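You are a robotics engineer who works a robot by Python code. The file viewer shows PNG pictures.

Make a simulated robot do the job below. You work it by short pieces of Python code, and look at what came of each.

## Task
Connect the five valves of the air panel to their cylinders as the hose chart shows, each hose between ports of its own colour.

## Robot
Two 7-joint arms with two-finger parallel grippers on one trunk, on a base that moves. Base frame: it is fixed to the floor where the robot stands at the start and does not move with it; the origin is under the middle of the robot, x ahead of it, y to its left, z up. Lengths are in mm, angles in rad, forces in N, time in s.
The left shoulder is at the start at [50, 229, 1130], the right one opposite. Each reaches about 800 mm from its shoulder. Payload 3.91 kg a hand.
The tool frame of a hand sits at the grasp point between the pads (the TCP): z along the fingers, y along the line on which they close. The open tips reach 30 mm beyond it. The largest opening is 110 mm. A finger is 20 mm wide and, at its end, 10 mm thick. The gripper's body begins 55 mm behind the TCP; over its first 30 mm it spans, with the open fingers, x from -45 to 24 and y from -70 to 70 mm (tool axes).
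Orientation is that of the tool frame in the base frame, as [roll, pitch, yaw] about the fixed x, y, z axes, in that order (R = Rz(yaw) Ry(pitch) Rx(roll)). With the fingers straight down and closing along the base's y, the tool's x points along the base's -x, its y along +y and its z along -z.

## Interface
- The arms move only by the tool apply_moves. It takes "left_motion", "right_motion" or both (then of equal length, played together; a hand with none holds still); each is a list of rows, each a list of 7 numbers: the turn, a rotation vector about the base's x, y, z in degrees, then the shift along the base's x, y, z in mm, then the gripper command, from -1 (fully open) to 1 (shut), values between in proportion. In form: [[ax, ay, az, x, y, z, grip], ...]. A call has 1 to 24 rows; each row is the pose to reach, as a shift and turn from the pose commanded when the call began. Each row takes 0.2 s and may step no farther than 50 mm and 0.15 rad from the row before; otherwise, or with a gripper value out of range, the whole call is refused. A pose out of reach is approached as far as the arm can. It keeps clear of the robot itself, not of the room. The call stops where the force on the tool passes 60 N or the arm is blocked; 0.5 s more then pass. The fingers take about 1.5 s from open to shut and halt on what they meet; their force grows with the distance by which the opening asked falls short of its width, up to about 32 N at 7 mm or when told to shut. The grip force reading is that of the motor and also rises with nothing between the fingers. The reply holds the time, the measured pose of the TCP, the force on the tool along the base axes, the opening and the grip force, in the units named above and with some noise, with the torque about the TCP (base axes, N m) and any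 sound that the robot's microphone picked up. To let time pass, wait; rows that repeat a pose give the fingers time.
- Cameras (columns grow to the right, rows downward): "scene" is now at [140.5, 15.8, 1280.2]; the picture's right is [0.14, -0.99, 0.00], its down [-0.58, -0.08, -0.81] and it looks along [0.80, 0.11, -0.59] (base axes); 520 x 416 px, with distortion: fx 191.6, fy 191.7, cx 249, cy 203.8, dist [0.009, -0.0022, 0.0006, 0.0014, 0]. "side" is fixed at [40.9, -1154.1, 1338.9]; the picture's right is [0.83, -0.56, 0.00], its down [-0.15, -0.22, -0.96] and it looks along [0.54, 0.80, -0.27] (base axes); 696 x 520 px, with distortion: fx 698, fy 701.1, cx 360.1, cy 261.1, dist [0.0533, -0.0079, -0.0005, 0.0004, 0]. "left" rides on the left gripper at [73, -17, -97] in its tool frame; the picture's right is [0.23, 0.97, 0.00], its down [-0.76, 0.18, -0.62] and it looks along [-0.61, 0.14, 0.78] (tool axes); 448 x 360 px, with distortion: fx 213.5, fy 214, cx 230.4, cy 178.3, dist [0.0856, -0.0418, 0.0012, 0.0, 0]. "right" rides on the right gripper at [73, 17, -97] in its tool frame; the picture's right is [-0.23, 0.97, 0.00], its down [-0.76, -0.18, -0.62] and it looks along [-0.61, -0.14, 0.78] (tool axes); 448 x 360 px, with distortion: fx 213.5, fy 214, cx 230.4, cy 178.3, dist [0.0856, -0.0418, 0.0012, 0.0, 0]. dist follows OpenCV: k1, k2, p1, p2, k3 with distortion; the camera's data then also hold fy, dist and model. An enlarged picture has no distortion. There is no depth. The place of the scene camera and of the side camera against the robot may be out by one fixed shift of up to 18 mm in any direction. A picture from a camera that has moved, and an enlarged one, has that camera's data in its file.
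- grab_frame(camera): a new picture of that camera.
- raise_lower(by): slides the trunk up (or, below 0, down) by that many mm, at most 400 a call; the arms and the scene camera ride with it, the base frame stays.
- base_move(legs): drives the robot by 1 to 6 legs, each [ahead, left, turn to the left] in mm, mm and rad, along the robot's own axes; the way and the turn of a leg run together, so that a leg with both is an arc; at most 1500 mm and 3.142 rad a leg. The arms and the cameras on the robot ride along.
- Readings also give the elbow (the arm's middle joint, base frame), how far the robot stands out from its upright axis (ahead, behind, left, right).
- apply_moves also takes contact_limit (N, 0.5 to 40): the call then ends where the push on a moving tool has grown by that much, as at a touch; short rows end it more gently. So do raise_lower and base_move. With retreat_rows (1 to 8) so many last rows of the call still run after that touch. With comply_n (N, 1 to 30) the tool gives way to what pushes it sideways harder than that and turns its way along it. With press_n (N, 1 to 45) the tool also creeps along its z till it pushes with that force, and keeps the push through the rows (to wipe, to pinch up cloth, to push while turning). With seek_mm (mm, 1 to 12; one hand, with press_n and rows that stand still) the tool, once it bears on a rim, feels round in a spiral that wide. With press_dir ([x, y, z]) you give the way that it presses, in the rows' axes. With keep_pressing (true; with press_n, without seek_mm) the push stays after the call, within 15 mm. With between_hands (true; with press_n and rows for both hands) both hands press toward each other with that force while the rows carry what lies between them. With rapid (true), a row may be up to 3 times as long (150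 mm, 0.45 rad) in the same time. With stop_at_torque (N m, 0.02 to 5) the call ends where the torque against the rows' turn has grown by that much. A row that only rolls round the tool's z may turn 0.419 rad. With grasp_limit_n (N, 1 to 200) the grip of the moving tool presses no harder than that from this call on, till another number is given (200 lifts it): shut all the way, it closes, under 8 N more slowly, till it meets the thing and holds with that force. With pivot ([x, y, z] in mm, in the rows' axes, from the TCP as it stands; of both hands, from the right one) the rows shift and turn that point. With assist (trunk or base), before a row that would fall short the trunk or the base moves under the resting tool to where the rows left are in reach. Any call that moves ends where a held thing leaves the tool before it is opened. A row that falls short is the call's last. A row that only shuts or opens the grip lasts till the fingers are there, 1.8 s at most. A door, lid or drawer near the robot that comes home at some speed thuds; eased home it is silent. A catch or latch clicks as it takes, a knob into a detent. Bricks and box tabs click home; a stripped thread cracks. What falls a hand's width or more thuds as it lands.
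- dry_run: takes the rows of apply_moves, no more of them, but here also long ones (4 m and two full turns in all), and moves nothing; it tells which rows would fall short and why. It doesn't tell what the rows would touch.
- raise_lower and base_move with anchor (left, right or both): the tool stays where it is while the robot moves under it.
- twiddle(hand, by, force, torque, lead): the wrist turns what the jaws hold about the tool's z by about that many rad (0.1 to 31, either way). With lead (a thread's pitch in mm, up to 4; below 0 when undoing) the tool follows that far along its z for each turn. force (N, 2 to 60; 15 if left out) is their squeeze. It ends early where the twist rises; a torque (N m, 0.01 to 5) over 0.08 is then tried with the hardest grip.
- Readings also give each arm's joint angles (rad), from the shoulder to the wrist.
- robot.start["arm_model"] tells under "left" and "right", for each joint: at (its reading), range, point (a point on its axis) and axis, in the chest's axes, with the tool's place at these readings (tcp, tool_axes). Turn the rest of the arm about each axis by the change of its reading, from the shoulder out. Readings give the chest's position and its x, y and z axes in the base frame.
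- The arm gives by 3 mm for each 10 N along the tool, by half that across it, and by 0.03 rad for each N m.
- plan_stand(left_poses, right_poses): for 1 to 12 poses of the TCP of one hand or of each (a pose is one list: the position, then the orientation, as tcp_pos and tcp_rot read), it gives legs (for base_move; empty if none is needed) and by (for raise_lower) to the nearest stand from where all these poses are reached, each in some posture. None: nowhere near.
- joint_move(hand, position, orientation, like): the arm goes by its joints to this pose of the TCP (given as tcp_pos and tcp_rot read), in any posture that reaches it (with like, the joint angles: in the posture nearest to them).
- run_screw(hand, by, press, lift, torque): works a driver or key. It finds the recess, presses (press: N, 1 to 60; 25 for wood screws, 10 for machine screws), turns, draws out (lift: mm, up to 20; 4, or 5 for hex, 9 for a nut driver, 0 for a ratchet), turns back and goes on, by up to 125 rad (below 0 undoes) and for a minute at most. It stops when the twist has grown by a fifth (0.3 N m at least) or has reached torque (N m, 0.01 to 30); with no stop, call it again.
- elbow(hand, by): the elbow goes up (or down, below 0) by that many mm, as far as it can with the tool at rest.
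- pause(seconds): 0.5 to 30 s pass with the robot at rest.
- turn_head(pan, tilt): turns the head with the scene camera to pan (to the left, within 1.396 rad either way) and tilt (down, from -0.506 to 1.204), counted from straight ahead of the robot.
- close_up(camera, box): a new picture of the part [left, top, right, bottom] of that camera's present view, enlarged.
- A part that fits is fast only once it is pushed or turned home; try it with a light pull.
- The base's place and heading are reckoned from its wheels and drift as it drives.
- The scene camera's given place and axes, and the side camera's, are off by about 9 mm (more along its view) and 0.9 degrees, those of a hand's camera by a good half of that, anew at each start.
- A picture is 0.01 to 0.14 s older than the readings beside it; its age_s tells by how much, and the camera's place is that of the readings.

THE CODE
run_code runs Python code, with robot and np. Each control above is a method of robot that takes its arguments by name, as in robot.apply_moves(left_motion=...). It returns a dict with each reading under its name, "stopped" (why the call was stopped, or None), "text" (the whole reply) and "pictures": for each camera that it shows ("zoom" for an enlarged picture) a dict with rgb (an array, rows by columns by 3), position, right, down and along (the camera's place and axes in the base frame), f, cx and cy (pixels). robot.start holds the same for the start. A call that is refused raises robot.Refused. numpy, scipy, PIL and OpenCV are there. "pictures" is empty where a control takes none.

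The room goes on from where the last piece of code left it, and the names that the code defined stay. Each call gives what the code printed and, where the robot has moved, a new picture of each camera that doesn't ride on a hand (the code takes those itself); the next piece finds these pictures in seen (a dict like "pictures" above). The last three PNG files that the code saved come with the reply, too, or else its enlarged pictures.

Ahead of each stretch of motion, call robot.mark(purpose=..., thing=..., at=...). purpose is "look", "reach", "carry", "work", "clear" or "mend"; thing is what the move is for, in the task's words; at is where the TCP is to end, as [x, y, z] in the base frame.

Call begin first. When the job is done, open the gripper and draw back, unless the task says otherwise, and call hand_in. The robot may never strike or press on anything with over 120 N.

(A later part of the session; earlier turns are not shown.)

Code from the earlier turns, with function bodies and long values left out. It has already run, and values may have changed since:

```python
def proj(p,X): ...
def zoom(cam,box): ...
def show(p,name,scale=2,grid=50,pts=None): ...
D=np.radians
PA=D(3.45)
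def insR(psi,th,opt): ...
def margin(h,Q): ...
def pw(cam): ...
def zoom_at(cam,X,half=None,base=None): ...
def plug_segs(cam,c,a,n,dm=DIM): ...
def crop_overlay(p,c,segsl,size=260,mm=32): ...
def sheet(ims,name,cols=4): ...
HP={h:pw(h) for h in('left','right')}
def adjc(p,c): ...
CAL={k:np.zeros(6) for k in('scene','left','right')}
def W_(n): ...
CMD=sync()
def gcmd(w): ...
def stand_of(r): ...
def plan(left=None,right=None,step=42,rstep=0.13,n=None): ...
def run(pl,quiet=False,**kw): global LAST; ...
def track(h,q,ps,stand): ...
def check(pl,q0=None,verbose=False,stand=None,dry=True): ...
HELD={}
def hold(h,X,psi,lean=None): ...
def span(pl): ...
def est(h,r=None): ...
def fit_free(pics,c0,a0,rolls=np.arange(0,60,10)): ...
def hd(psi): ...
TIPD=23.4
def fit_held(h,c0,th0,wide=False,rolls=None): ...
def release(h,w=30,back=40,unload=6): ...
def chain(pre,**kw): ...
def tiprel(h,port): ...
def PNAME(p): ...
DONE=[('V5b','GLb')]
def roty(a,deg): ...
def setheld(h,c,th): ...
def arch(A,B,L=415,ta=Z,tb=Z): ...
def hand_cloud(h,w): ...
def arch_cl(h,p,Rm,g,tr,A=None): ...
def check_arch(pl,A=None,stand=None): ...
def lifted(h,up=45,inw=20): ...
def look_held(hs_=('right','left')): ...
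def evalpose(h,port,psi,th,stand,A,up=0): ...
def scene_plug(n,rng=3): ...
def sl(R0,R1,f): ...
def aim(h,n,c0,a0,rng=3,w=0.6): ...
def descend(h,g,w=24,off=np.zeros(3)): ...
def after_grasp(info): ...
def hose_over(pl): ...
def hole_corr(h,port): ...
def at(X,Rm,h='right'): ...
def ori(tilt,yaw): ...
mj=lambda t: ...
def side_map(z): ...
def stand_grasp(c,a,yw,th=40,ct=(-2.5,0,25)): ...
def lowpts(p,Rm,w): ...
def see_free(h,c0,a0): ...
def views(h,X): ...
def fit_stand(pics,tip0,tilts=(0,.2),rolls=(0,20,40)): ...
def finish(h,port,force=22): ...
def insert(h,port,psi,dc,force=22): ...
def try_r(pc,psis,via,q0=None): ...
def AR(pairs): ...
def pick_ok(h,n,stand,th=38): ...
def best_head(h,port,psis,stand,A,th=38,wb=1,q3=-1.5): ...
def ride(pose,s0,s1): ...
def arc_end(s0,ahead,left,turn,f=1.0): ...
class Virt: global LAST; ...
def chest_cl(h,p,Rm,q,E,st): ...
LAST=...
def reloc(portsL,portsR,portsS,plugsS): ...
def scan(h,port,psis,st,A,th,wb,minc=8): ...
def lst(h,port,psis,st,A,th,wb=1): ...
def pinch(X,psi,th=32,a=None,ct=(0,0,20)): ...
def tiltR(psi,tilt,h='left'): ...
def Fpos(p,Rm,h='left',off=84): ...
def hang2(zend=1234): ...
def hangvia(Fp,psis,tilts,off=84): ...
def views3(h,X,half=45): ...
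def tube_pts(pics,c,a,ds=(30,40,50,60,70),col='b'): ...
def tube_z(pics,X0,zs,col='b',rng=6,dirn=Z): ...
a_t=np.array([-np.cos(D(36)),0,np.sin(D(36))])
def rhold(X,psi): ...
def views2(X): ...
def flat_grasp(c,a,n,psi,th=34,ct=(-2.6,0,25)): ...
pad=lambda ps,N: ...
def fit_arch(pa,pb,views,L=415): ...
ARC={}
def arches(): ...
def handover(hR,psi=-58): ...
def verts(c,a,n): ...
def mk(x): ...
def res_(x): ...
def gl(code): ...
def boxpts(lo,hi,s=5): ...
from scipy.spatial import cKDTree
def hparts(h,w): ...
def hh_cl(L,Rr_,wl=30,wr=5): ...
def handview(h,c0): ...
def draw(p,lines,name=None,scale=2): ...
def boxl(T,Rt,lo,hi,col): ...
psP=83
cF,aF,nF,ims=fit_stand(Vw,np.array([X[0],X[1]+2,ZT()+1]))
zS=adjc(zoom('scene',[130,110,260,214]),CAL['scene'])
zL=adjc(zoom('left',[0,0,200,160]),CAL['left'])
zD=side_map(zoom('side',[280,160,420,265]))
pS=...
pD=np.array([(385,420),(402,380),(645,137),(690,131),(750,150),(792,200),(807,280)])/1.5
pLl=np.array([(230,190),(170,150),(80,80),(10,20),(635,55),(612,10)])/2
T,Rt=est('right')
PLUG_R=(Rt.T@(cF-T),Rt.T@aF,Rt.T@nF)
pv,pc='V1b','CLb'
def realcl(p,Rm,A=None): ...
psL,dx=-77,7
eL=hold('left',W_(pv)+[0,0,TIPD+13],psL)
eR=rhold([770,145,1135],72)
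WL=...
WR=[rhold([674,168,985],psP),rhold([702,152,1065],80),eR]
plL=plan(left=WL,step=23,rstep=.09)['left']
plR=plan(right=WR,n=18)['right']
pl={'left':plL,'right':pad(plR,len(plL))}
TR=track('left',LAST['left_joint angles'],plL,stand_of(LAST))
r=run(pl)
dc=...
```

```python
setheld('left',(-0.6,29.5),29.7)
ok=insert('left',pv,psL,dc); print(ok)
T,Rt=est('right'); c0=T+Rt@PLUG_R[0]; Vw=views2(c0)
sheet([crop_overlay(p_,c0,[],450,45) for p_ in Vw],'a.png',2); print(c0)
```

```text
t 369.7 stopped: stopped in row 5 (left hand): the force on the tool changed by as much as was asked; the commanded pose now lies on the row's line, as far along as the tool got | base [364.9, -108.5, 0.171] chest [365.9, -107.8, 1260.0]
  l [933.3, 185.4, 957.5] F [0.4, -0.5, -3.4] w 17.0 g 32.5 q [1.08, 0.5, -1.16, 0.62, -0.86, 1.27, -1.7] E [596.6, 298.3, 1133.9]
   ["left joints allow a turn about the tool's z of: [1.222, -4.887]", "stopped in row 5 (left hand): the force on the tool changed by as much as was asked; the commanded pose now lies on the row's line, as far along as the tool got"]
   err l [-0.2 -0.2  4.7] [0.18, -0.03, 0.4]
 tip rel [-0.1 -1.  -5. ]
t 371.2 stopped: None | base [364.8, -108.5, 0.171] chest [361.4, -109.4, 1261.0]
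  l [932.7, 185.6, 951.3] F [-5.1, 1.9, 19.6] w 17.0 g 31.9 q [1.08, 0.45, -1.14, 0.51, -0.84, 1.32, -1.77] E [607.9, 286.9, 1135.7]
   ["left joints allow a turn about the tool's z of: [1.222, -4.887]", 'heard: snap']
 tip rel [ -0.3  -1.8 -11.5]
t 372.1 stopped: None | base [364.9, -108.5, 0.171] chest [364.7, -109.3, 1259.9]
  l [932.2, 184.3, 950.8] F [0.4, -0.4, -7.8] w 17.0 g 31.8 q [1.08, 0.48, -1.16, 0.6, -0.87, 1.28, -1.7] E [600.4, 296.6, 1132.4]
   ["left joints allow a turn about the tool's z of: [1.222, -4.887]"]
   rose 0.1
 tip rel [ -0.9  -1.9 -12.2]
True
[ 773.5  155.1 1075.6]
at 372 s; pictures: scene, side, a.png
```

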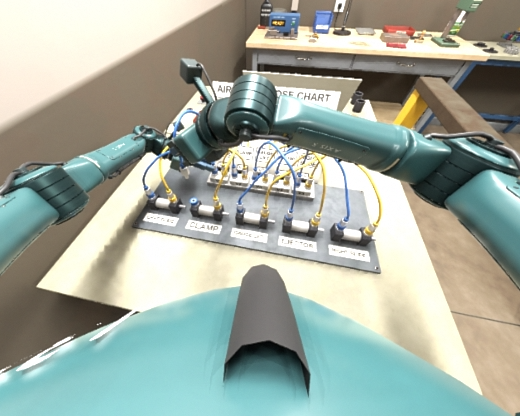

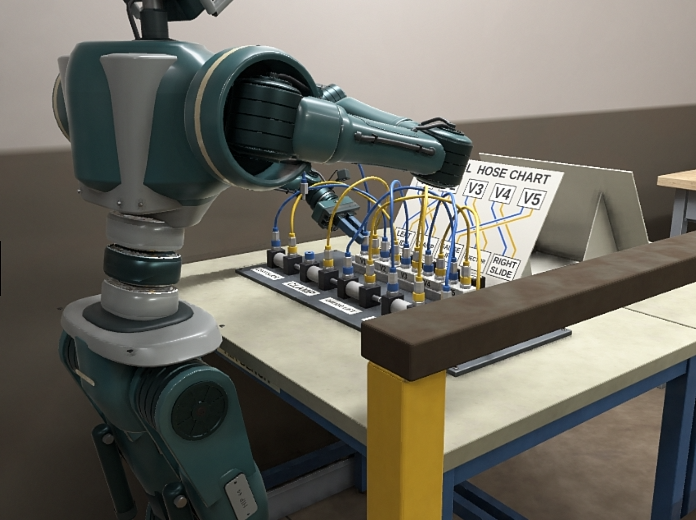

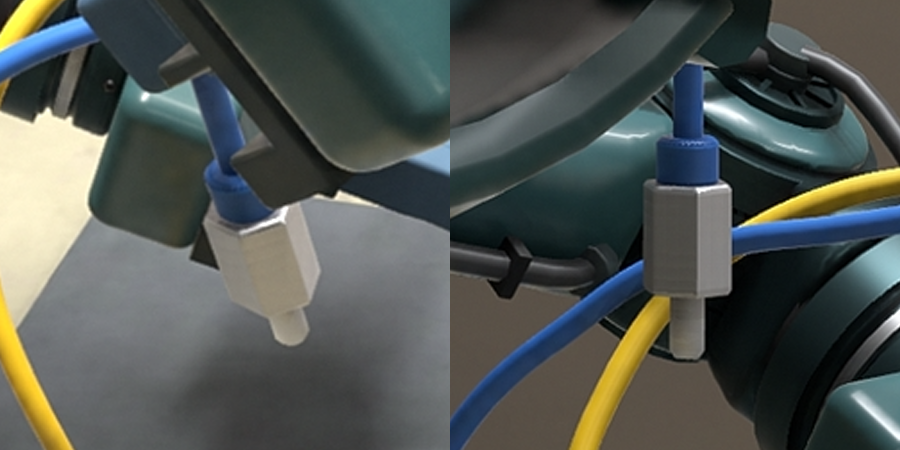

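```python
cF,aF,nF,ims=fit_free(Vw,c0+[-2,-3,-1],np.array([0,0,-1.])); sheet(ims,'a.png',2)
print('normal',np.degrees(np.arctan2(nF[1],nF[0])).round(), 'L headings',[(np.degrees(np.arctan2(nF[1],nF[0])-PA)+90+60*k+180)%360-180 for k in range(6)])
T,Rt=est('right'); PLUG_R=(Rt.T@(cF-T),Rt.T@aF,Rt.T@nF); print(PLUG_R, 'pinch',T+Rt@[0,0,20])
A=arches(); st=stand_of(LAST); keepH=HELD['left']; setheld('left',(-2.7,25),33.5)
for ps_ in(-15,-20,-25,-30,-35,-40,-45,-50):
    o=best_head('left','CLb',[ps_],st,A,33.5,q3=-1.4); po=hold('left',W_('CLb')+[0,0,11],ps_)
    LS=[W_(k)+[0,0,z] for k in('LSy','LSb') for z in range(0,32,4)]; P=np.r_[boxpts([-24,-57,-100],[24,57,-55],6),boxpts([-45,-22,-100],[-24,22,-55],6)]@po[1].T+po[0]
    print(o[0] if o else ps_,'real',realcl(*po[:2]),'plugs',int(cKDTree(P).query(LS)[0].min()-10))
HELD['left']=keepH
```

```text
fit [ 770.   145.3 1075. ] [-0.046, -0.026, -0.999] [0.95, -0.3, -0.04] offs [-0.6 -0.6] -8.274071931341453
normal -17.0 L headings [np.float64(69.11221553464509), np.float64(129.1122155346451), np.float64(-170.8877844653549), np.float64(-110.88778446535491), np.float64(-50.88778446535491), np.float64(9.112215534645088)]
(array([-47.7,  -1.3,  55.6]), array([-0.8, -0. ,  0.6]), array([-0.1,  1. , -0. ])) pinch [ 771.5  143.8 1134.5]
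(36, -15, 'fing', 'V2y-LSy', [-0.1, 0.7, -0.3, 2.1, -2.7, 0.8, 0.2], [337.0, 305.0, 1010.0]) real 39 plugs 45
(34, -20, 'fing', 'V2y-LSy', [0.1, 0.9, -0.5, 2.1, -2.7, 0.6, 0.5], [361.0, 372.0, 1073.0]) real 32 plugs 40
(31, -25, 'body', 'V2y-LSy', [0.2, 1.1, -0.7, 2.1, -2.7, 0.5, 0.5], [377.0, 398.0, 1111.0]) real 26 plugs 35
(24, -30, 'body', 'V2y-LSy', [0.5, 1.2, -1.1, 2.0, -2.6, 0.3, 0.6], [398.0, 415.0, 1151.0]) real 20 plugs 30
(18, -35, 'body', 'V2y-LSy', [0.7, 1.2, -1.3, 2.0, -2.4, 0.2, 0.4], [410.0, 421.0, 1172.0]) real 14 plugs 26
(11, -40, 'body', 'V2y-LSy', [0.8, 1.2, -1.3, 1.9, -1.9, 0.2, -0.2], [412.0, 421.0, 1175.0]) real 7 plugs 22
(5, -45, 'body', 'V2y-LSy', [0.8, 1.2, -1.4, 1.9, -1.4, 0.2, -0.7], [417.0, 421.0, 1178.0]) real 1 plugs 18
(0, -50, 'body', 'V2y-LSy', [0.9, 1.2, -1.4, 1.8, -1.1, 0.3, -1.0], [422.0, 421.0, 1179.0]) real 0 plugs 14
at 372 s; pictures: a.png
```

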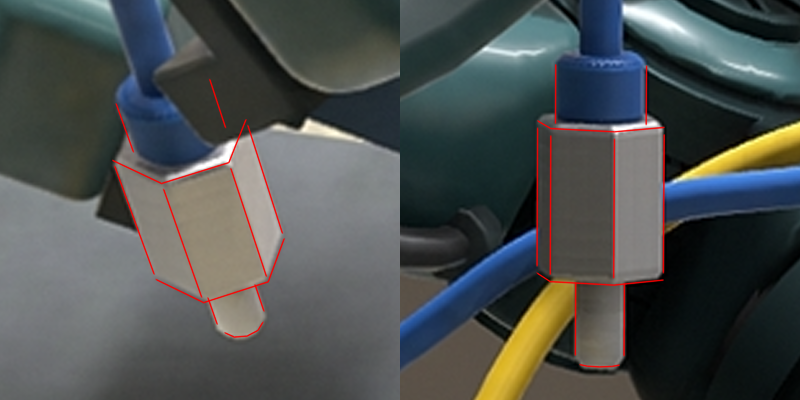

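```python
ct=np.array([-3,0,25.5]); pg,Rg=flat_grasp(cF,aF,nF,-52,34,ct); hz=Rg[:,2]*[1,1,0]; hz/=np.linalg.norm(hz); print(pg,hh_cl((pg,Rg),CMD['right']))
preg=(pg-hz*28,Rg,gcmd(31))
pre,out=release('left',w=28,back=36,unload=4); R0=CMD['left'][1]; g28=gcmd(28)
out=(CMD['left'][0]-hd(psL)*36+[3,0,4],R0,g28)
WL=[out,(np.array([930,268,995.]),sl(R0,Rg,.2),g28),(np.array([908,305,1062.]),sl(R0,Rg,.4),g28),(np.array([850,305,1112.]),sl(R0,Rg,.55),g28),(np.array([772,275,1120.]),sl(R0,Rg,.75),gcmd(31)),(np.array([735,215,1102.]),sl(R0,Rg,.95),gcmd(31)),preg]
pl=chain({'left':pre},left=WL,step=32,rstep=.1); qe=check(pl); check_arch(pl)
print([realcl(*p[:2]) for p in pl['left']]); print([min(hh_cl(p[:2],CMD['right']).values()) for p in pl['left'][-5:]])
TR=track('left',LAST['left_joint angles'],pl['left'],stand_of(LAST)); print([round(float(t[0][3]),2) for t in TR],[int(t[2][1]) for t in TR])
```

```text
[ 757.6  160.  1092. ] {'fing-fing': 18, 'body-fing': 31, 'body2-body': 45, 'body-body': 46, 'cam-fing': 54}
rows 19 arm-arm 28@18
 l err 0.1 margin 0.35(j4@18) wall 12 rail 706 chart 76 chest 207 lowest 944 q_end [1.01, 1.45, -1.2, 2.16, -1.22, 0.58, -0.57] E [ 371.6  434.7 1237.2]
 dry: every row is in reach
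 arch l [13, 13, 13, 21, 34, 39, 40, 53, 48, 36, 34, 39, 44, 48, 50, 57, 67, 77, 81] (13, 'fore', 'V2b-LSb')
[39, 39, 39, 35, 33, 38, 39, 52, 62, 72, 88, 102, 109, 115, 118, 114, 106, 97, 92]
[72, 56, 44, 35, 33]
[0.58, 0.58, 0.58, 0.56, 0.5, 0.48, 0.51, 0.6, 0.74, 0.94, 1.12, 1.29, 1.46, 1.63, 1.8, 1.95, 2.07, 2.15, 2.16] [292, 292, 292, 295, 301, 309, 321, 339, 360, 382, 399, 414, 425, 432, 434, 434, 434, 434, 434]
at 372 s; pictures: scene, side
```

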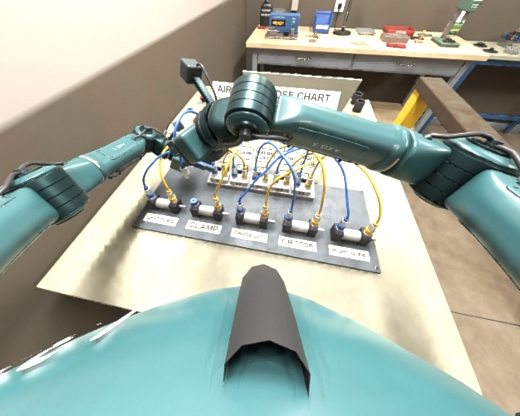

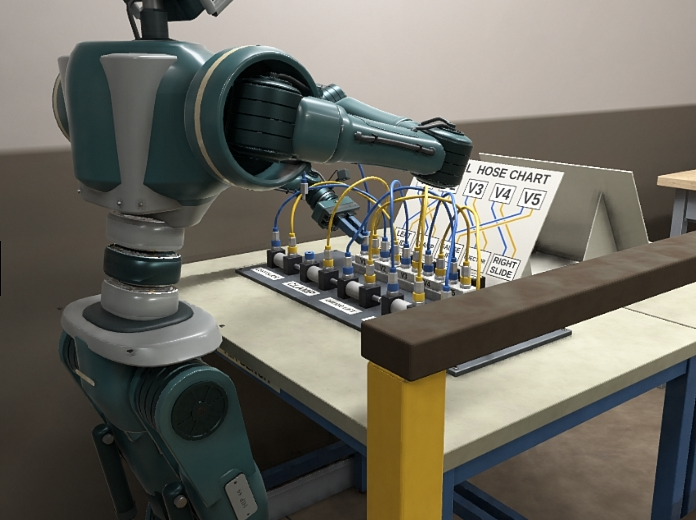

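```python
robot.mark(purpose='reach',thing='the free plug of the blue hose of valve 1',at=pg.round().tolist())
r=run(pl); CMD['left']=est('left')
zc=handview('left',cF); zd=side_map(zoom_at('side',cF,base=side_map(pw('side'))))
cF2,aF2,nF2,ims=fit_free([zc,zd],cF,aF,rolls=np.arange(0,60,10))
sheet(ims+[crop_overlay(zc,cF,plug_segs(zc['position'],cF,aF,nF),400,28)],'a.png',3)
```

```text
t 376.5 stopped: None | base [364.8, -108.5, 0.171] chest [364.1, -109.2, 1259.8]
  l [739.3, 181.2, 1095.3] F [-0.5, 0.2, 0.1] w 31.3 g 0.1 q [0.96, 1.46, -1.13, 2.17, -1.21, 0.58, -0.56] E [368.8, 435.0, 1236.6]
   ["left joints allow a turn about the tool's z of: [2.443, -3.491]"]
   err l [-1.7  0.   4.1] [-0.42, -0.36, 0.06]
fit [ 769.   143.7 1075.7] [-0.034, -0.002, -0.999] [0.22, -0.97, -0.01] offs [0.1 0.5] -7.061911136133686
at 377 s; pictures: scene, side, a.png
```

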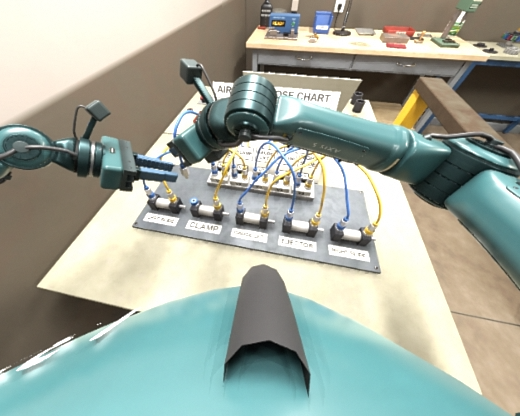

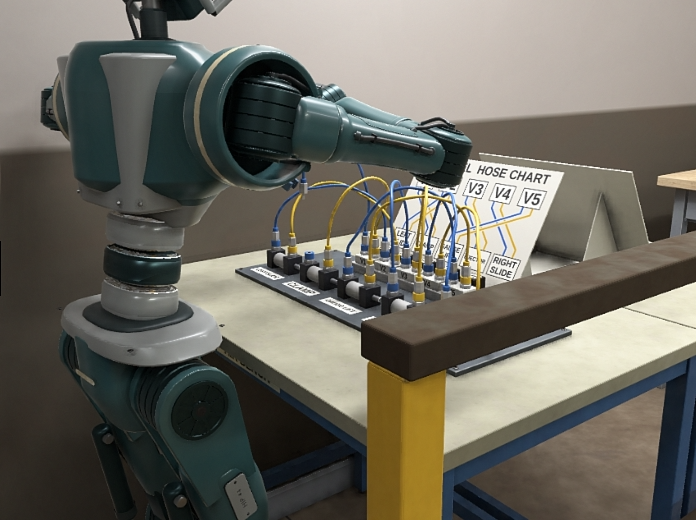

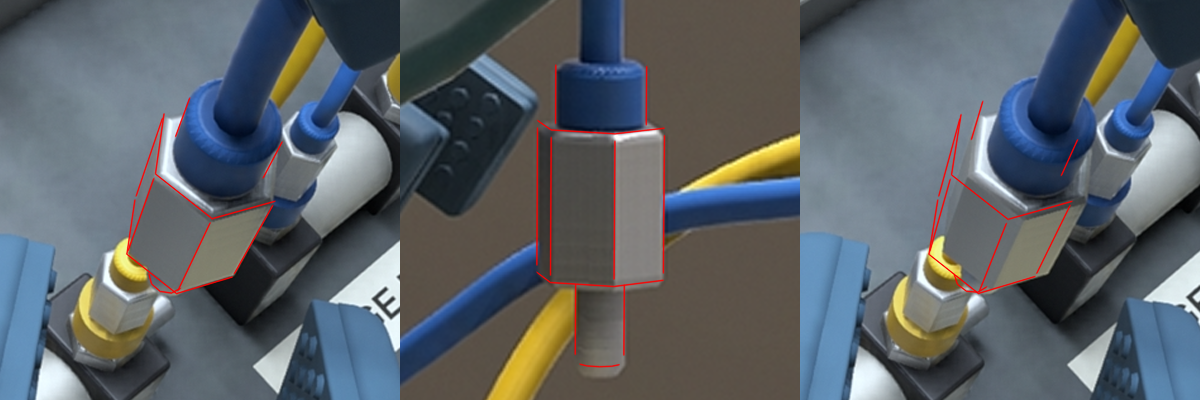

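```python
cG=cF2+[0,0,-.3]; aG=.7*aF2+.3*aF; aG/=np.linalg.norm(aG)
pg,Rg=flat_grasp(cG,aG,nF2,-52,34,ct); p0,R0=CMD['left']; print(np.degrees(np.arctan2(Rg[1,2],Rg[0,2])-PA))
rows=[(p0+(pg-p0)*f,sl(R0,Rg,min(1,f*1.5)),gcmd(28)) for f in(.35,.7,.92,1)]+[(pg,Rg,1.0)]*2
r=run({'left':rows})
c,a,im=fit_held('left',ct,34,wide=True); sheet([im],'a.png',1)
T,Rt=est('left'); print('expected',Rt.T@(cF2-T),np.degrees(np.arctan2((Rt.T@aF2)[2],-(Rt.T@aF2)[0])),LAST['right_gripper_width'])
```

```text
-51.791005669130385
t 378.5 stopped: None | base [364.8, -108.5, 0.171] chest [363.7, -109.1, 1262.8]
  l [759.0, 158.8, 1092.6] F [-0.3, -0.8, 0.3] w 14.9 g 32.1 q [1.03, 1.35, -1.19, 2.16, -1.41, 0.59, -0.38] E [400.2, 429.6, 1222.3]
   ["left joints allow a turn about the tool's z of: [2.618, -3.316]"]
   err l [ 1.1 -0.4 -1.3] [0.12, -0.07, -0.27]
 held l c [-3.1  0.2 26. ] tilt 33.9 yaw -0.4 roll 30.0 score 3.02 tip [-22.5   0.   39. ]
expected [-2.9  1.4 24. ] 33.92454934849124 4.8
at 379 s; pictures: scene, side, a.png
```

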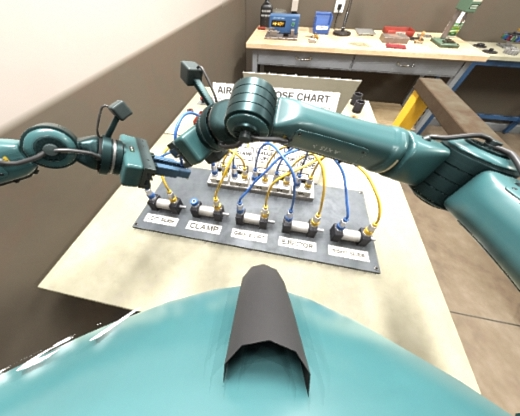

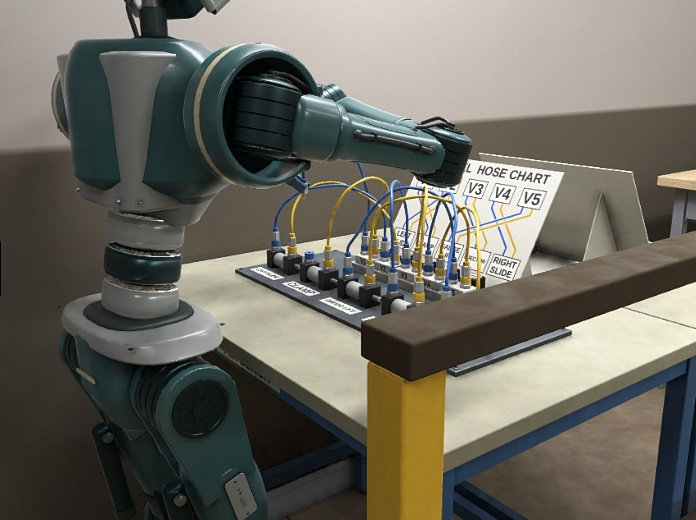

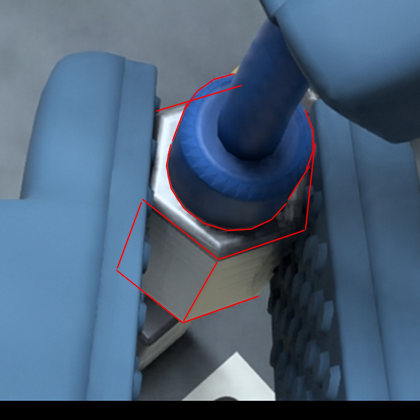

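```python
setheld('left',(-2.7,25.2),33.9)
psi=-28
hovL=hold('left',W_(pc)+[0,0,TIPD+17],psi)
pR,RR=CMD['right']; hzr=RR[:,2]*[1,1,0]; hzr/=np.linalg.norm(hzr)
endR=pinch([655,5,1010],86,36)+(gcmd(70),)
pre={'right':[(pR,RR,gcmd(34))]*2+[(pR-hzr*16,RR,gcmd(34)),(pR-hzr*42,RR,gcmd(34))]}
m1=hold('left',[776,155,1035],-36)
pl=chain(pre,left=[m1,hovL],right=[(pR-hzr*72+[-22,0,-6],sl(RR,endR[1],.2),gcmd(38)),(np.array([680,20,1085.]),sl(RR,endR[1],.7),gcmd(50)),endR],step=26,rstep=.1)
check(pl); check_arch(pl); print([realcl(*p[:2]) for p in pl['left']])
print([min(hh_cl(a_[:2],b_[:2],16,40).values()) for a_,b_ in zip(pl['left'],pl['right'])])
TR=track('left',LAST['left_joint angles'],pl['left']+[hold('left',W_(pc)+[0,0,11],psi)],stand_of(LAST))
for t in TR[3:]: print(t[0].round(2).tolist(),t[2])
```

```text
rows 13 arm-arm 7@0
 l err 0.2 margin 0.21(j5@12) wall 16 rail 695 chart 135 chest 193 lowest 982 q_end [0.64, 1.22, -1.15, 2.11, -2.65, 0.43, 0.7] E [ 403.4  419.9 1169.6]
 r err 0.0 margin 0.22(j4@11) wall 377 rail 56 chart 135 chest 74 lowest 1025 q_end [1.02, 0.67, -1.54, 2.29, -2.37, 0.71, 0.33] E [ 697.2 -462.4 1128.7]
 dry: every row is in reach
 arch l [75, 75, 75, 75, 74, 70, 66, 62, 58, 54, 48, 38, 34] (34, 'body', 'V2y-LSy')
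 arch r [72, 72, 73, 65, 66, 67, 71, 76, 83, 90, 98, 104, 105] (65, 'fing', 'V1y-CLy')
[83, 83, 83, 83, 83, 81, 78, 75, 69, 59, 48, 37, 33]
[7, 7, 15, 35, 37, 34, 43, 56, 71, 83, 97, 111, 117]
[1.02, 1.35, -1.19, 2.16, -1.42, 0.58, -0.37] [ 398.3  432.4 1224.6]
[1.02, 1.36, -1.2, 2.18, -1.48, 0.56, -0.31] [ 396.7  432.6 1224.8]
[1.0, 1.36, -1.23, 2.2, -1.66, 0.5, -0.14] [ 394.2  432.7 1224.1]
[0.97, 1.36, -1.25, 2.22, -1.87, 0.46, 0.07] [ 393.2  432.4 1221.5]
[0.92, 1.35, -1.25, 2.24, -2.12, 0.45, 0.3] [ 393.2  431.6 1216. ]
[0.86, 1.33, -1.24, 2.23, -2.3, 0.44, 0.45] [ 394.9  430.2 1208. ]
[0.8, 1.31, -1.23, 2.2, -2.43, 0.43, 0.55] [ 397.8  428.1 1198.5]
[0.74, 1.28, -1.21, 2.16, -2.54, 0.43, 0.63] [ 400.9  425.4 1187.9]
[0.68, 1.24, -1.18, 2.12, -2.62, 0.43, 0.69] [ 403.3  422.  1176.2]
[0.64, 1.22, -1.15, 2.11, -2.65, 0.43, 0.7] [ 403.4  419.9 1169.6]
[0.53, 1.17, -1.09, 2.04, -2.71, 0.39, 0.68] [ 401.5  412.9 1149.1]
at 379 s; pictures: scene, side
```

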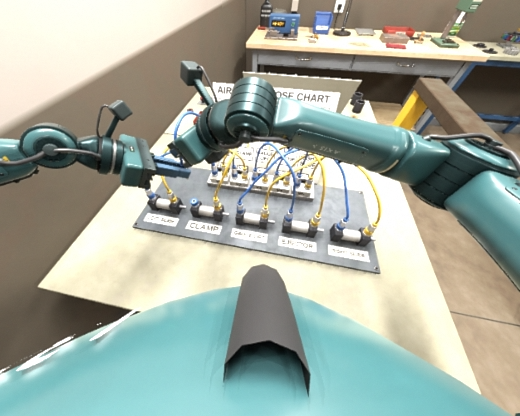

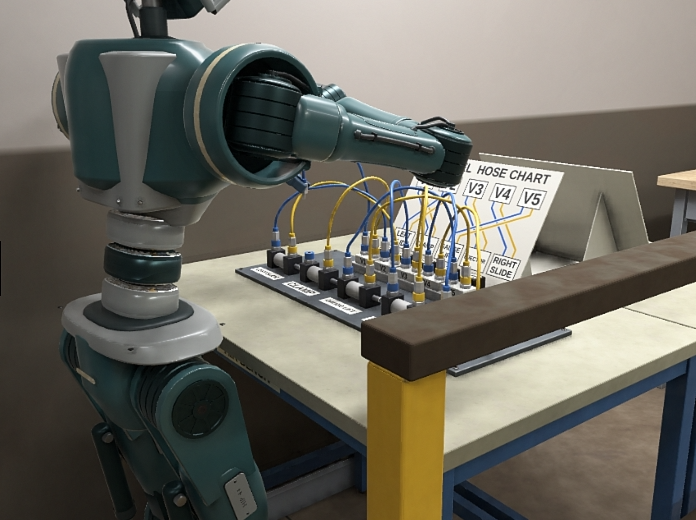

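```python
psi=-29; hovL=hold('left',W_(pc)+[0,0,TIPD+17],psi); endR=pinch([655,8,1005],86,36)+(-1.0,)
pl=chain(pre,left=[m1,hovL],right=[(pR-hzr*72+[-22,0,-6],sl(RR,endR[1],.2),gcmd(38)),(np.array([680,20,1085.]),sl(RR,endR[1],.7),gcmd(56)),endR],step=26,rstep=.1)
check_arch(pl)
robot.mark(purpose='carry',thing='blue plug to port '+PNAME(pc),at=hovL[0].round().tolist())
r=run(pl)
o=look_held(('left',)); dc,im=hole_corr('left',pc); sheet([im],'b.png',1); print(tiprel('left',pc))
```

```text
arch l [75, 75, 75, 75, 74, 70, 67, 63, 60, 56, 53, 46, 37, 33] (33, 'body', 'V2y-LSy')
 arch r [72, 72, 73, 65, 66, 66, 70, 72, 78, 84, 85, 87, 86, 84] (65, 'fing', 'V1y-CLy')
t 382.2 stopped: None | base [364.8, -108.4, 0.171] chest [364.4, -108.7, 1260.4]
  l [779.0, 181.7, 981.0] F [0.9, 1.2, 0.4] w 14.9 g 31.8 q [0.7, 1.23, -1.2, 2.1, -2.6, 0.4, 0.66] E [404.2, 419.2, 1172.9]
  r [655.0, -9.6, 1016.3] F [0.1, -0.6, 0.8] w 110.0 g 0.1 q [0.99, 0.66, -1.52, 2.27, -2.33, 0.69, 0.28] E [697.0, -463.9, 1122.3]
   ["left joints allow a turn about the tool's z of: [4.014, -3.665]", "right joints allow a turn about the tool's z of: [3.491, -4.014]"]
   err l [ 1.4  0.4 -0.3] [0.37, -0.02, -0.2]
   err r [ 1.  -2.2 -1.1] [0.37, 0.59, 0.92]
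 held l c [-3.1  0.2 26.1] tilt 33.9 yaw -0.3 roll 30.0 score 3.77 tip [-22.5   0.1  39.1]
 hole corr [-1. -2.  0.] score 5.39 reading corr [-1.2 -0.7]
[ 1.2  1.  16.6]
at 382 s; pictures: scene, side, a.png, b.png
```

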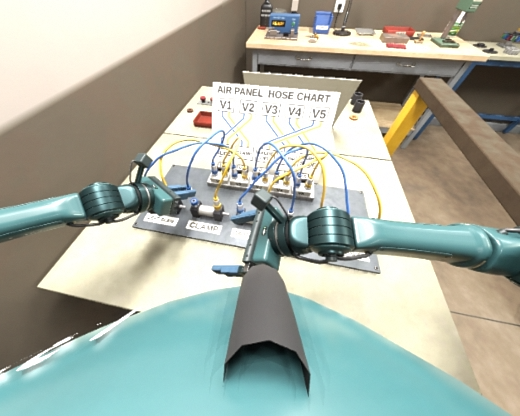

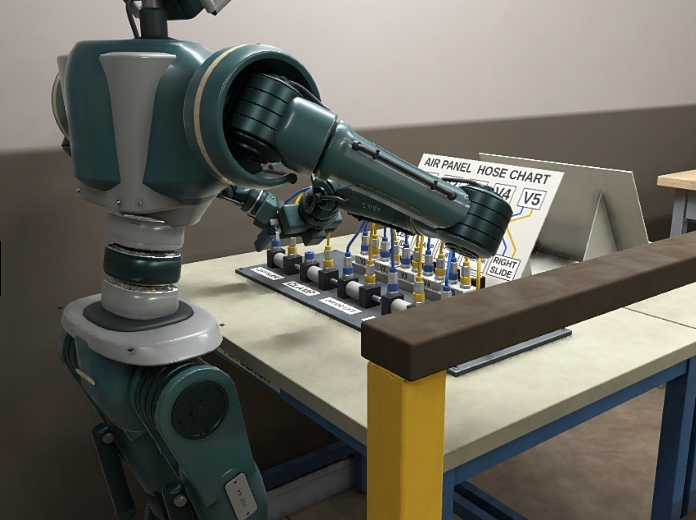

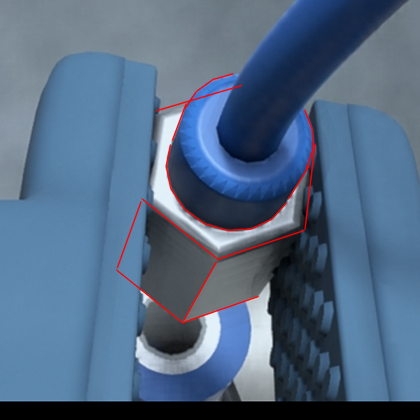

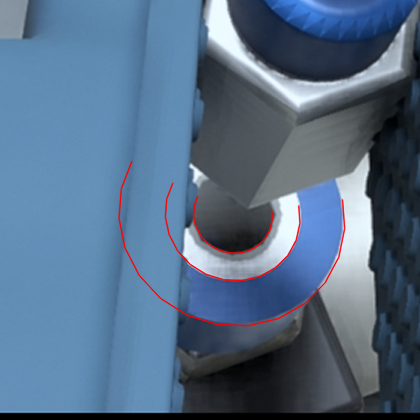

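```python
setheld('left',(-2.7,25.5),33.9)
ok=insert('left',pc,psi,dc); print(ok)
if ok: DONE.append(('V1b','CLb'))
print(DONE)
show(adjc(zoom('scene',[120,100,280,228]),CAL['scene']),'a.png',2,grid=0)
```

```text
t 384.3 stopped: stopped in row 6 (left hand): the force on the tool changed by as much as was asked; the commanded pose now lies on the row's line, as far along as the tool got | base [364.8, -108.5, 0.171] chest [363.3, -107.9, 1259.3]
  l [778.6, 179.7, 958.6] F [-0.5, -0.3, 0.5] w 14.9 g 32.0 q [0.58, 1.19, -1.13, 2.06, -2.66, 0.38, 0.65] E [404.3, 417.9, 1156.3]
   ["left joints allow a turn about the tool's z of: [3.84, -3.84]", "stopped in row 6 (left hand): the force on the tool changed by as much as was asked; the commanded pose now lies on the row's line, as far along as the tool got"]
   err l [1.3 0.6 2.9] [0.38, -0.15, -0.34]
 tip rel [ 0.7 -1.  -6. ]
t 386.0 stopped: None | base [364.8, -108.4, 0.171] chest [362.6, -109.0, 1260.1]
  l [776.8, 180.0, 950.9] F [-5.5, 3.1, 21.1] w 14.9 g 32.0 q [0.53, 1.18, -1.1, 2.03, -2.72, 0.36, 0.67] E [400.8, 411.2, 1149.0]
   ["left joints allow a turn about the tool's z of: [3.84, -3.84]", 'heard: snap']
 tip rel [  0.3  -0.4 -13.1]
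t 386.9 stopped: None | base [364.9, -108.5, 0.171] chest [364.2, -108.4, 1259.2]
  l [778.6, 180.5, 952.2] F [1.4, -0.6, -5.0] w 14.9 g 32.0 q [0.57, 1.18, -1.13, 2.05, -2.66, 0.39, 0.64] E [403.8, 414.2, 1153.3]
   ["left joints allow a turn about the tool's z of: [3.84, -3.84]"]
   rose 1.0
 tip rel [  0.2  -0.9 -12.7]
True
[('V5b', 'GLb'), ('V5y', 'GLy'), ('V4y', 'RSy'), ('V4b', 'RSb'), ('V3y', 'EJy'), ('V3b', 'EJb'), ('V2y', 'LSy'), ('V2b', 'LSb'), ('V1y', 'CLy'), ('V1b', 'CLb')]
at 387 s; pictures: scene, side, a.png
```

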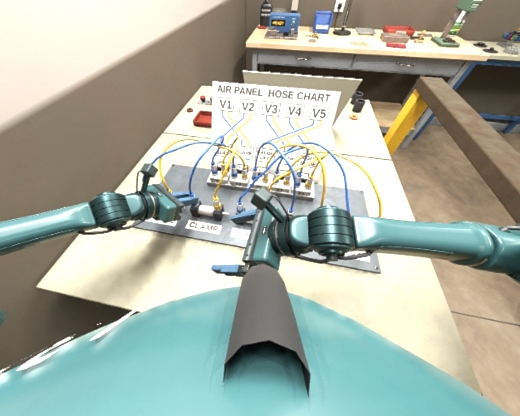

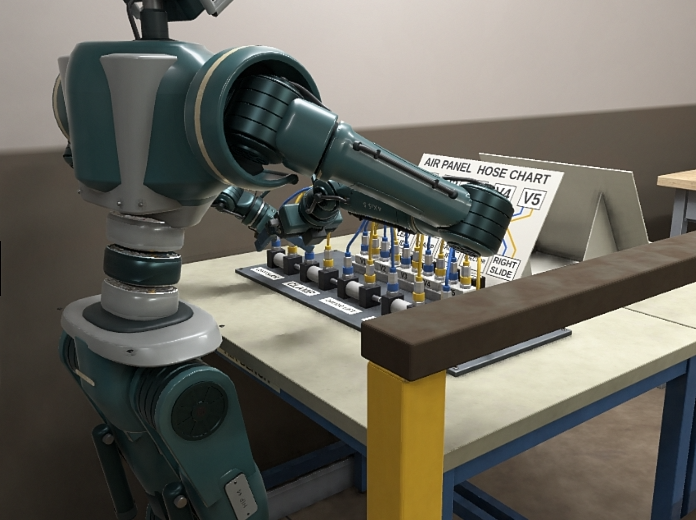

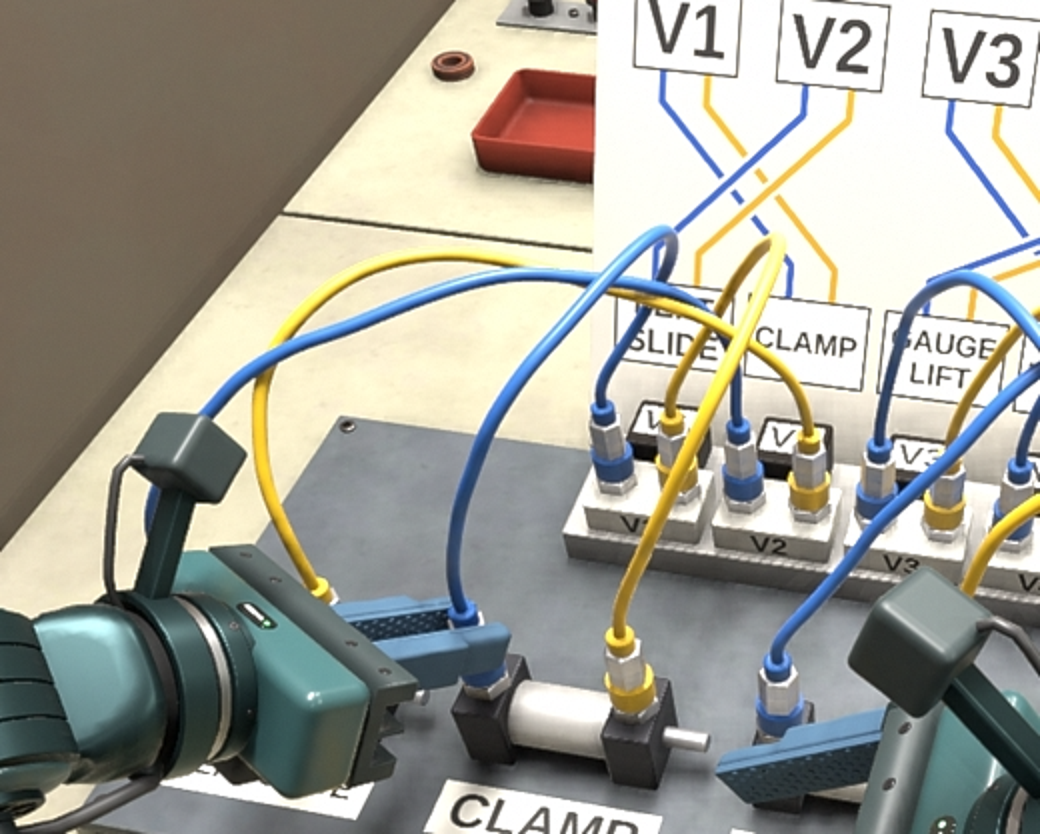

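```python
pre,out=release('left',w=28,back=38,unload=3); R0=CMD['left'][1]
Rend=insR(D(-35)+PA,D(45),'B'); endL=(np.array([655,265,1000.]),Rend,-1.0)
pl=chain({'left':pre},left=[out,(np.array([708,222,988.]),sl(R0,Rend,.4),gcmd(45)),endL],step=28,rstep=.1)
check(pl); check_arch(pl)
TR=track('left',LAST['left_joint angles'],pl['left'],stand_of(LAST)); Q=np.array([t[0] for t in TR]); ok=margin('left',Q).min()>.08 and max(t[2][1] for t in TR)<437; print(ok)
if ok:
    robot.mark(purpose='clear',thing='the connected hoses',at=endL[0].round().tolist())
    r=run(pl)
    show(zoom('scene',[125,75,395,291]),'a.png',2.4,grid=0)
    show(zoom('side',[255,205,395,310]),'b.png',1.6,grid=0); show(zoom('side',[355,215,495,320]),'c.png',1.6,grid=0)
```

```text
rows 11 arm-arm 127@3
 l err 0.2 margin 0.21(j5@0) wall 11 rail 714 chart 135 chest 194 lowest 951 q_end [0.43, 1.78, -1.06, 2.26, -1.51, 0.21, -0.39] E [ 311.   426.4 1305.9]
 dry: every row is in reach
 arch l [7, 12, 12, 10, 16, 32, 34, 46, 65, 69, 72] (7, 'fing', 'V1b-CLb')
True
t 389.7 stopped: None | base [364.8, -108.5, 0.171] chest [364.2, -109.6, 1259.9]
  l [652.9, 265.6, 1004.1] F [0.1, -0.2, -0.1] w 110.2 g 0.2 q [0.51, 1.78, -1.13, 2.27, -1.45, 0.21, -0.46] E [303.2, 426.2, 1303.7]
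   ["left joints allow a turn about the tool's z of: [2.443, -6.109]"]
   err l [-2.4 -0.5  5.3] [-0.36, -0.85, -0.12]
at 390 s; pictures: scene, side, a.png, b.png, c.png
```

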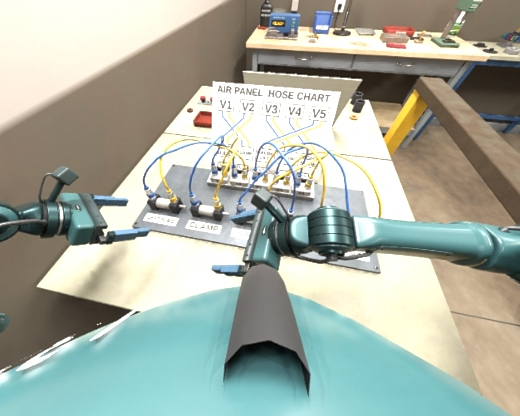

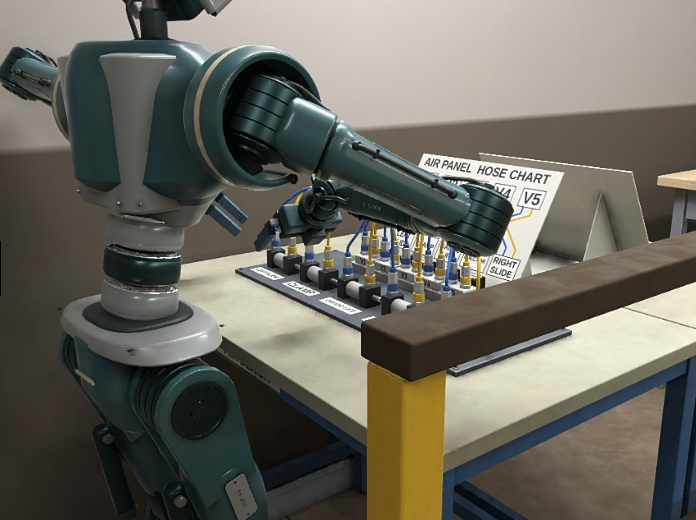

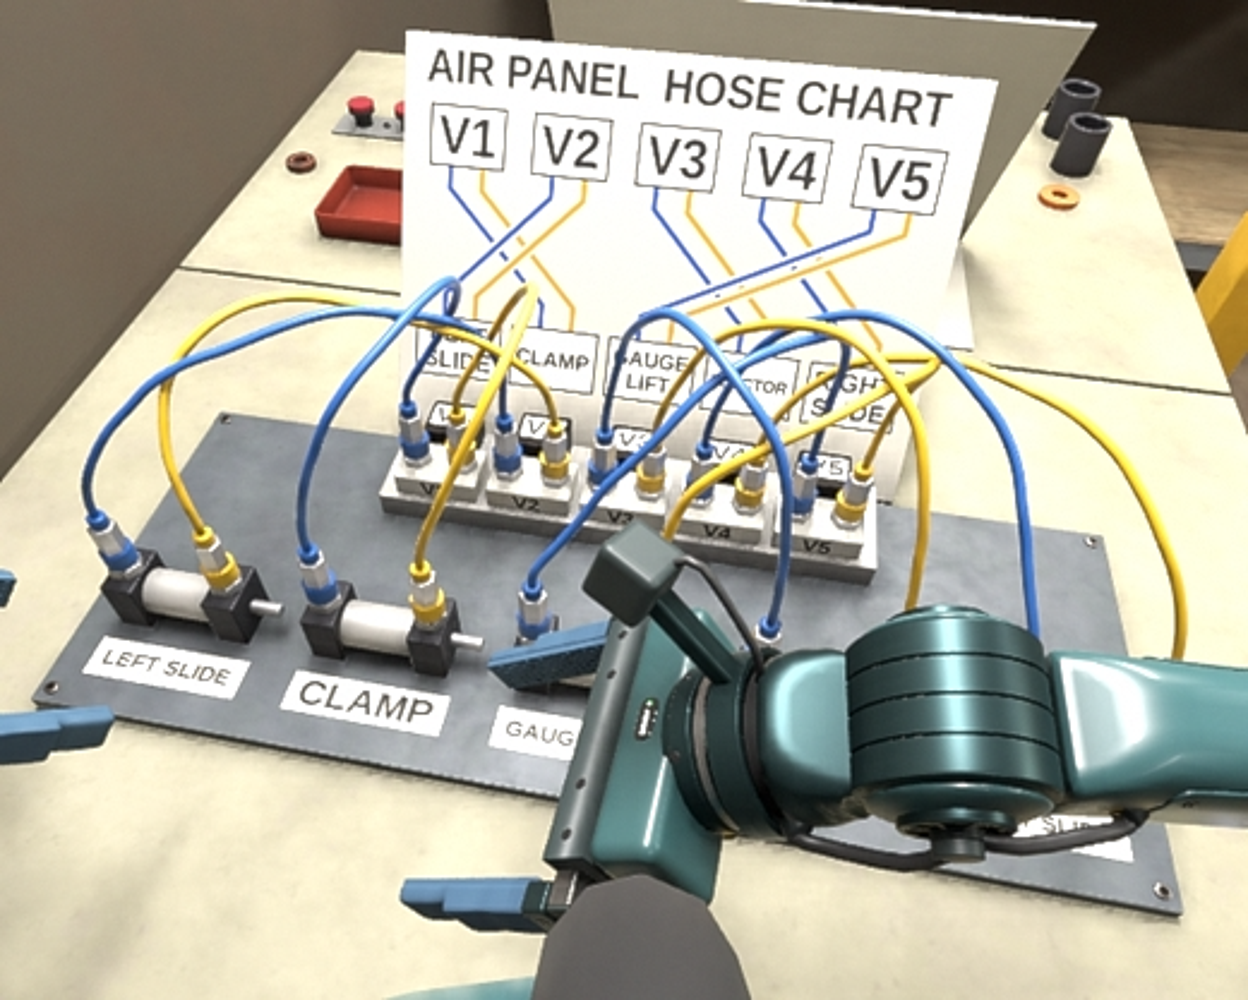

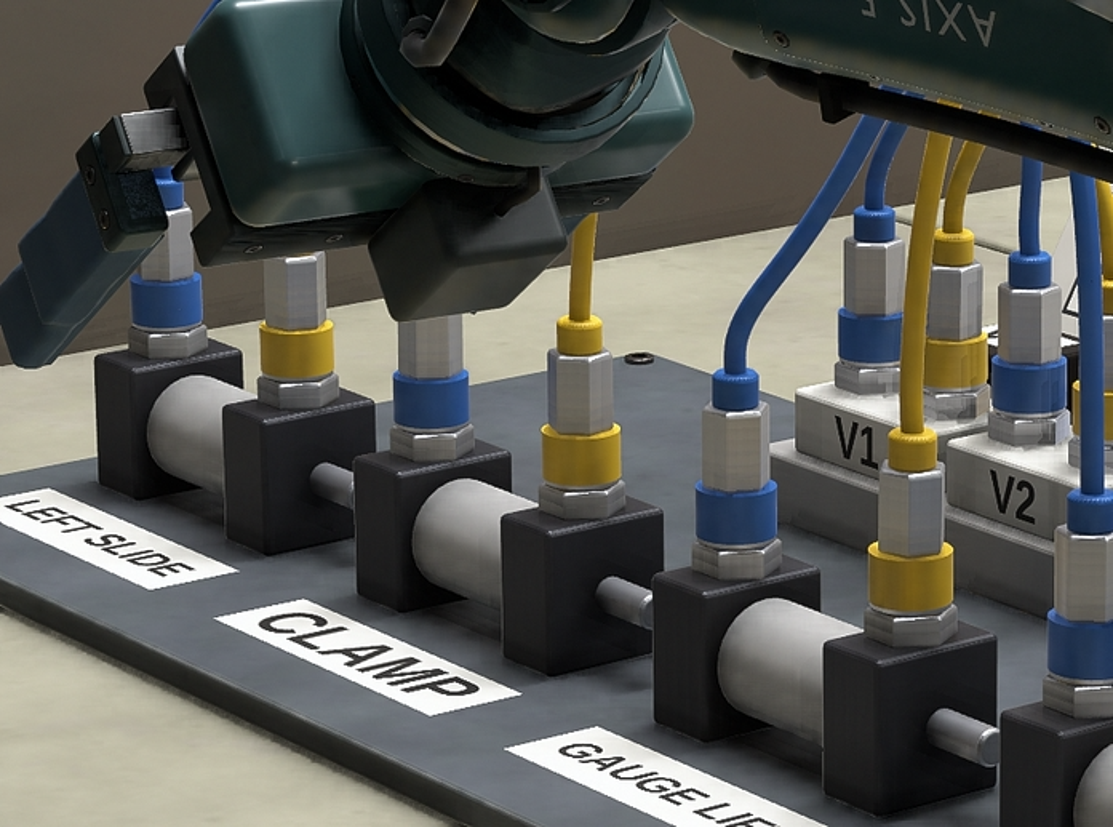

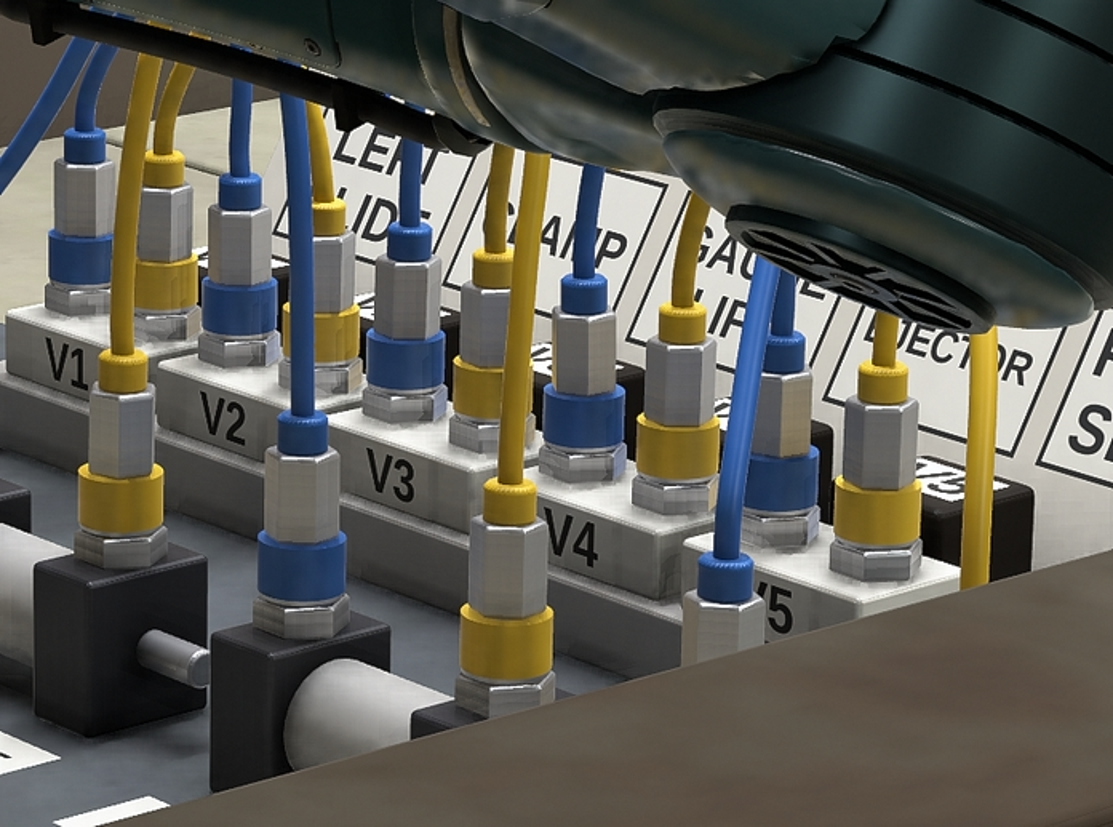

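```python
b=adjc(pw('left'),CAL['left']); X=(W_('RSb')+W_('RSy'))/2+[0,0,10]; print(proj(b,X))
show(zoom_at('left',X,half=45,base=b),'a.png',2,grid=0); show(pw('left'),'b.png',2,grid=0)
```

```text
[473.5 -23.3]
at 390 s; pictures: a.png, b.png
```

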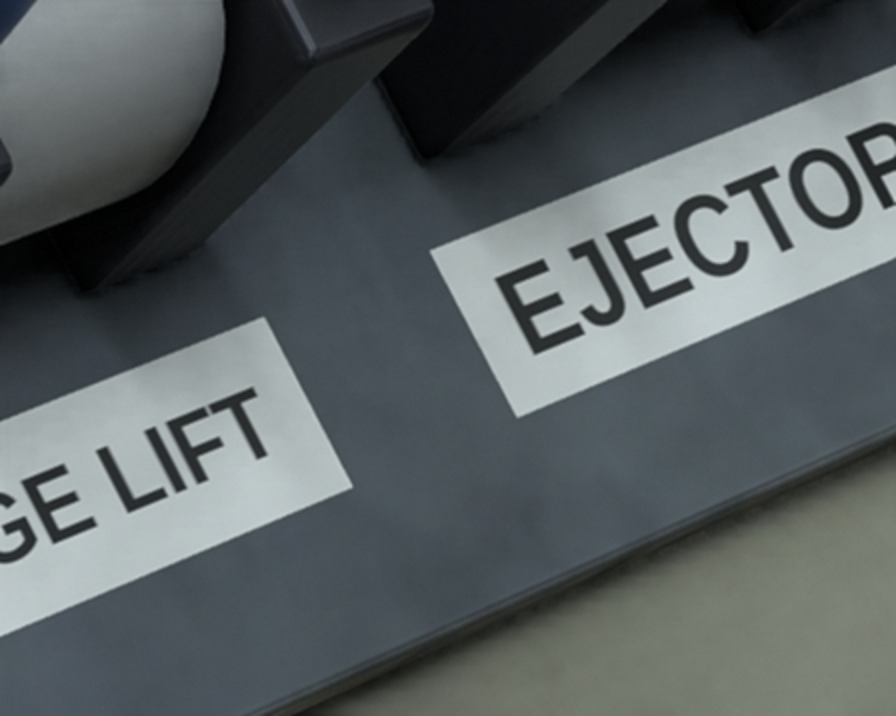

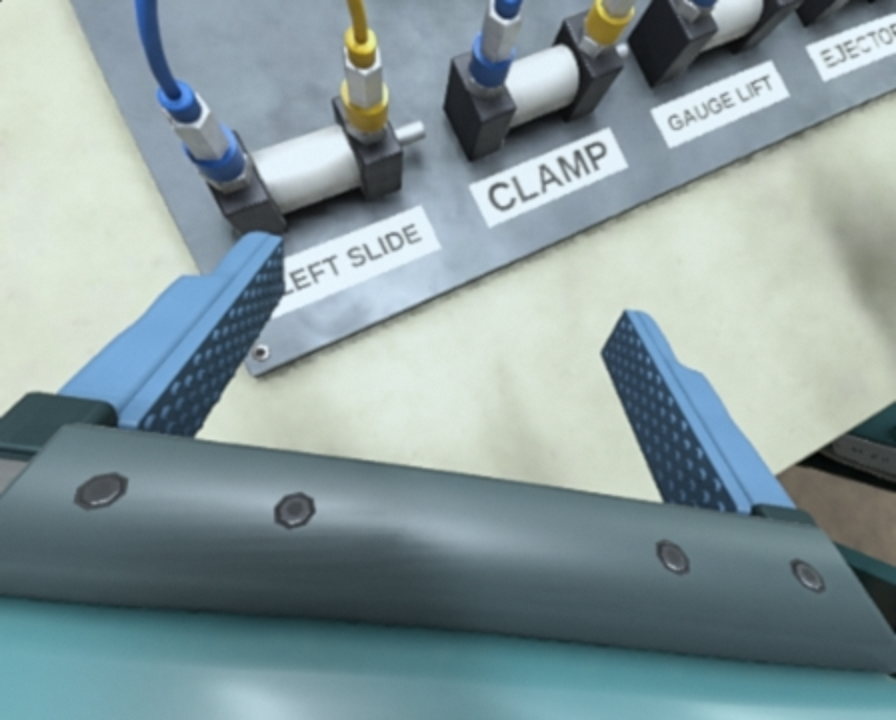

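Request:
hand_in()

```text
Handed in.
```

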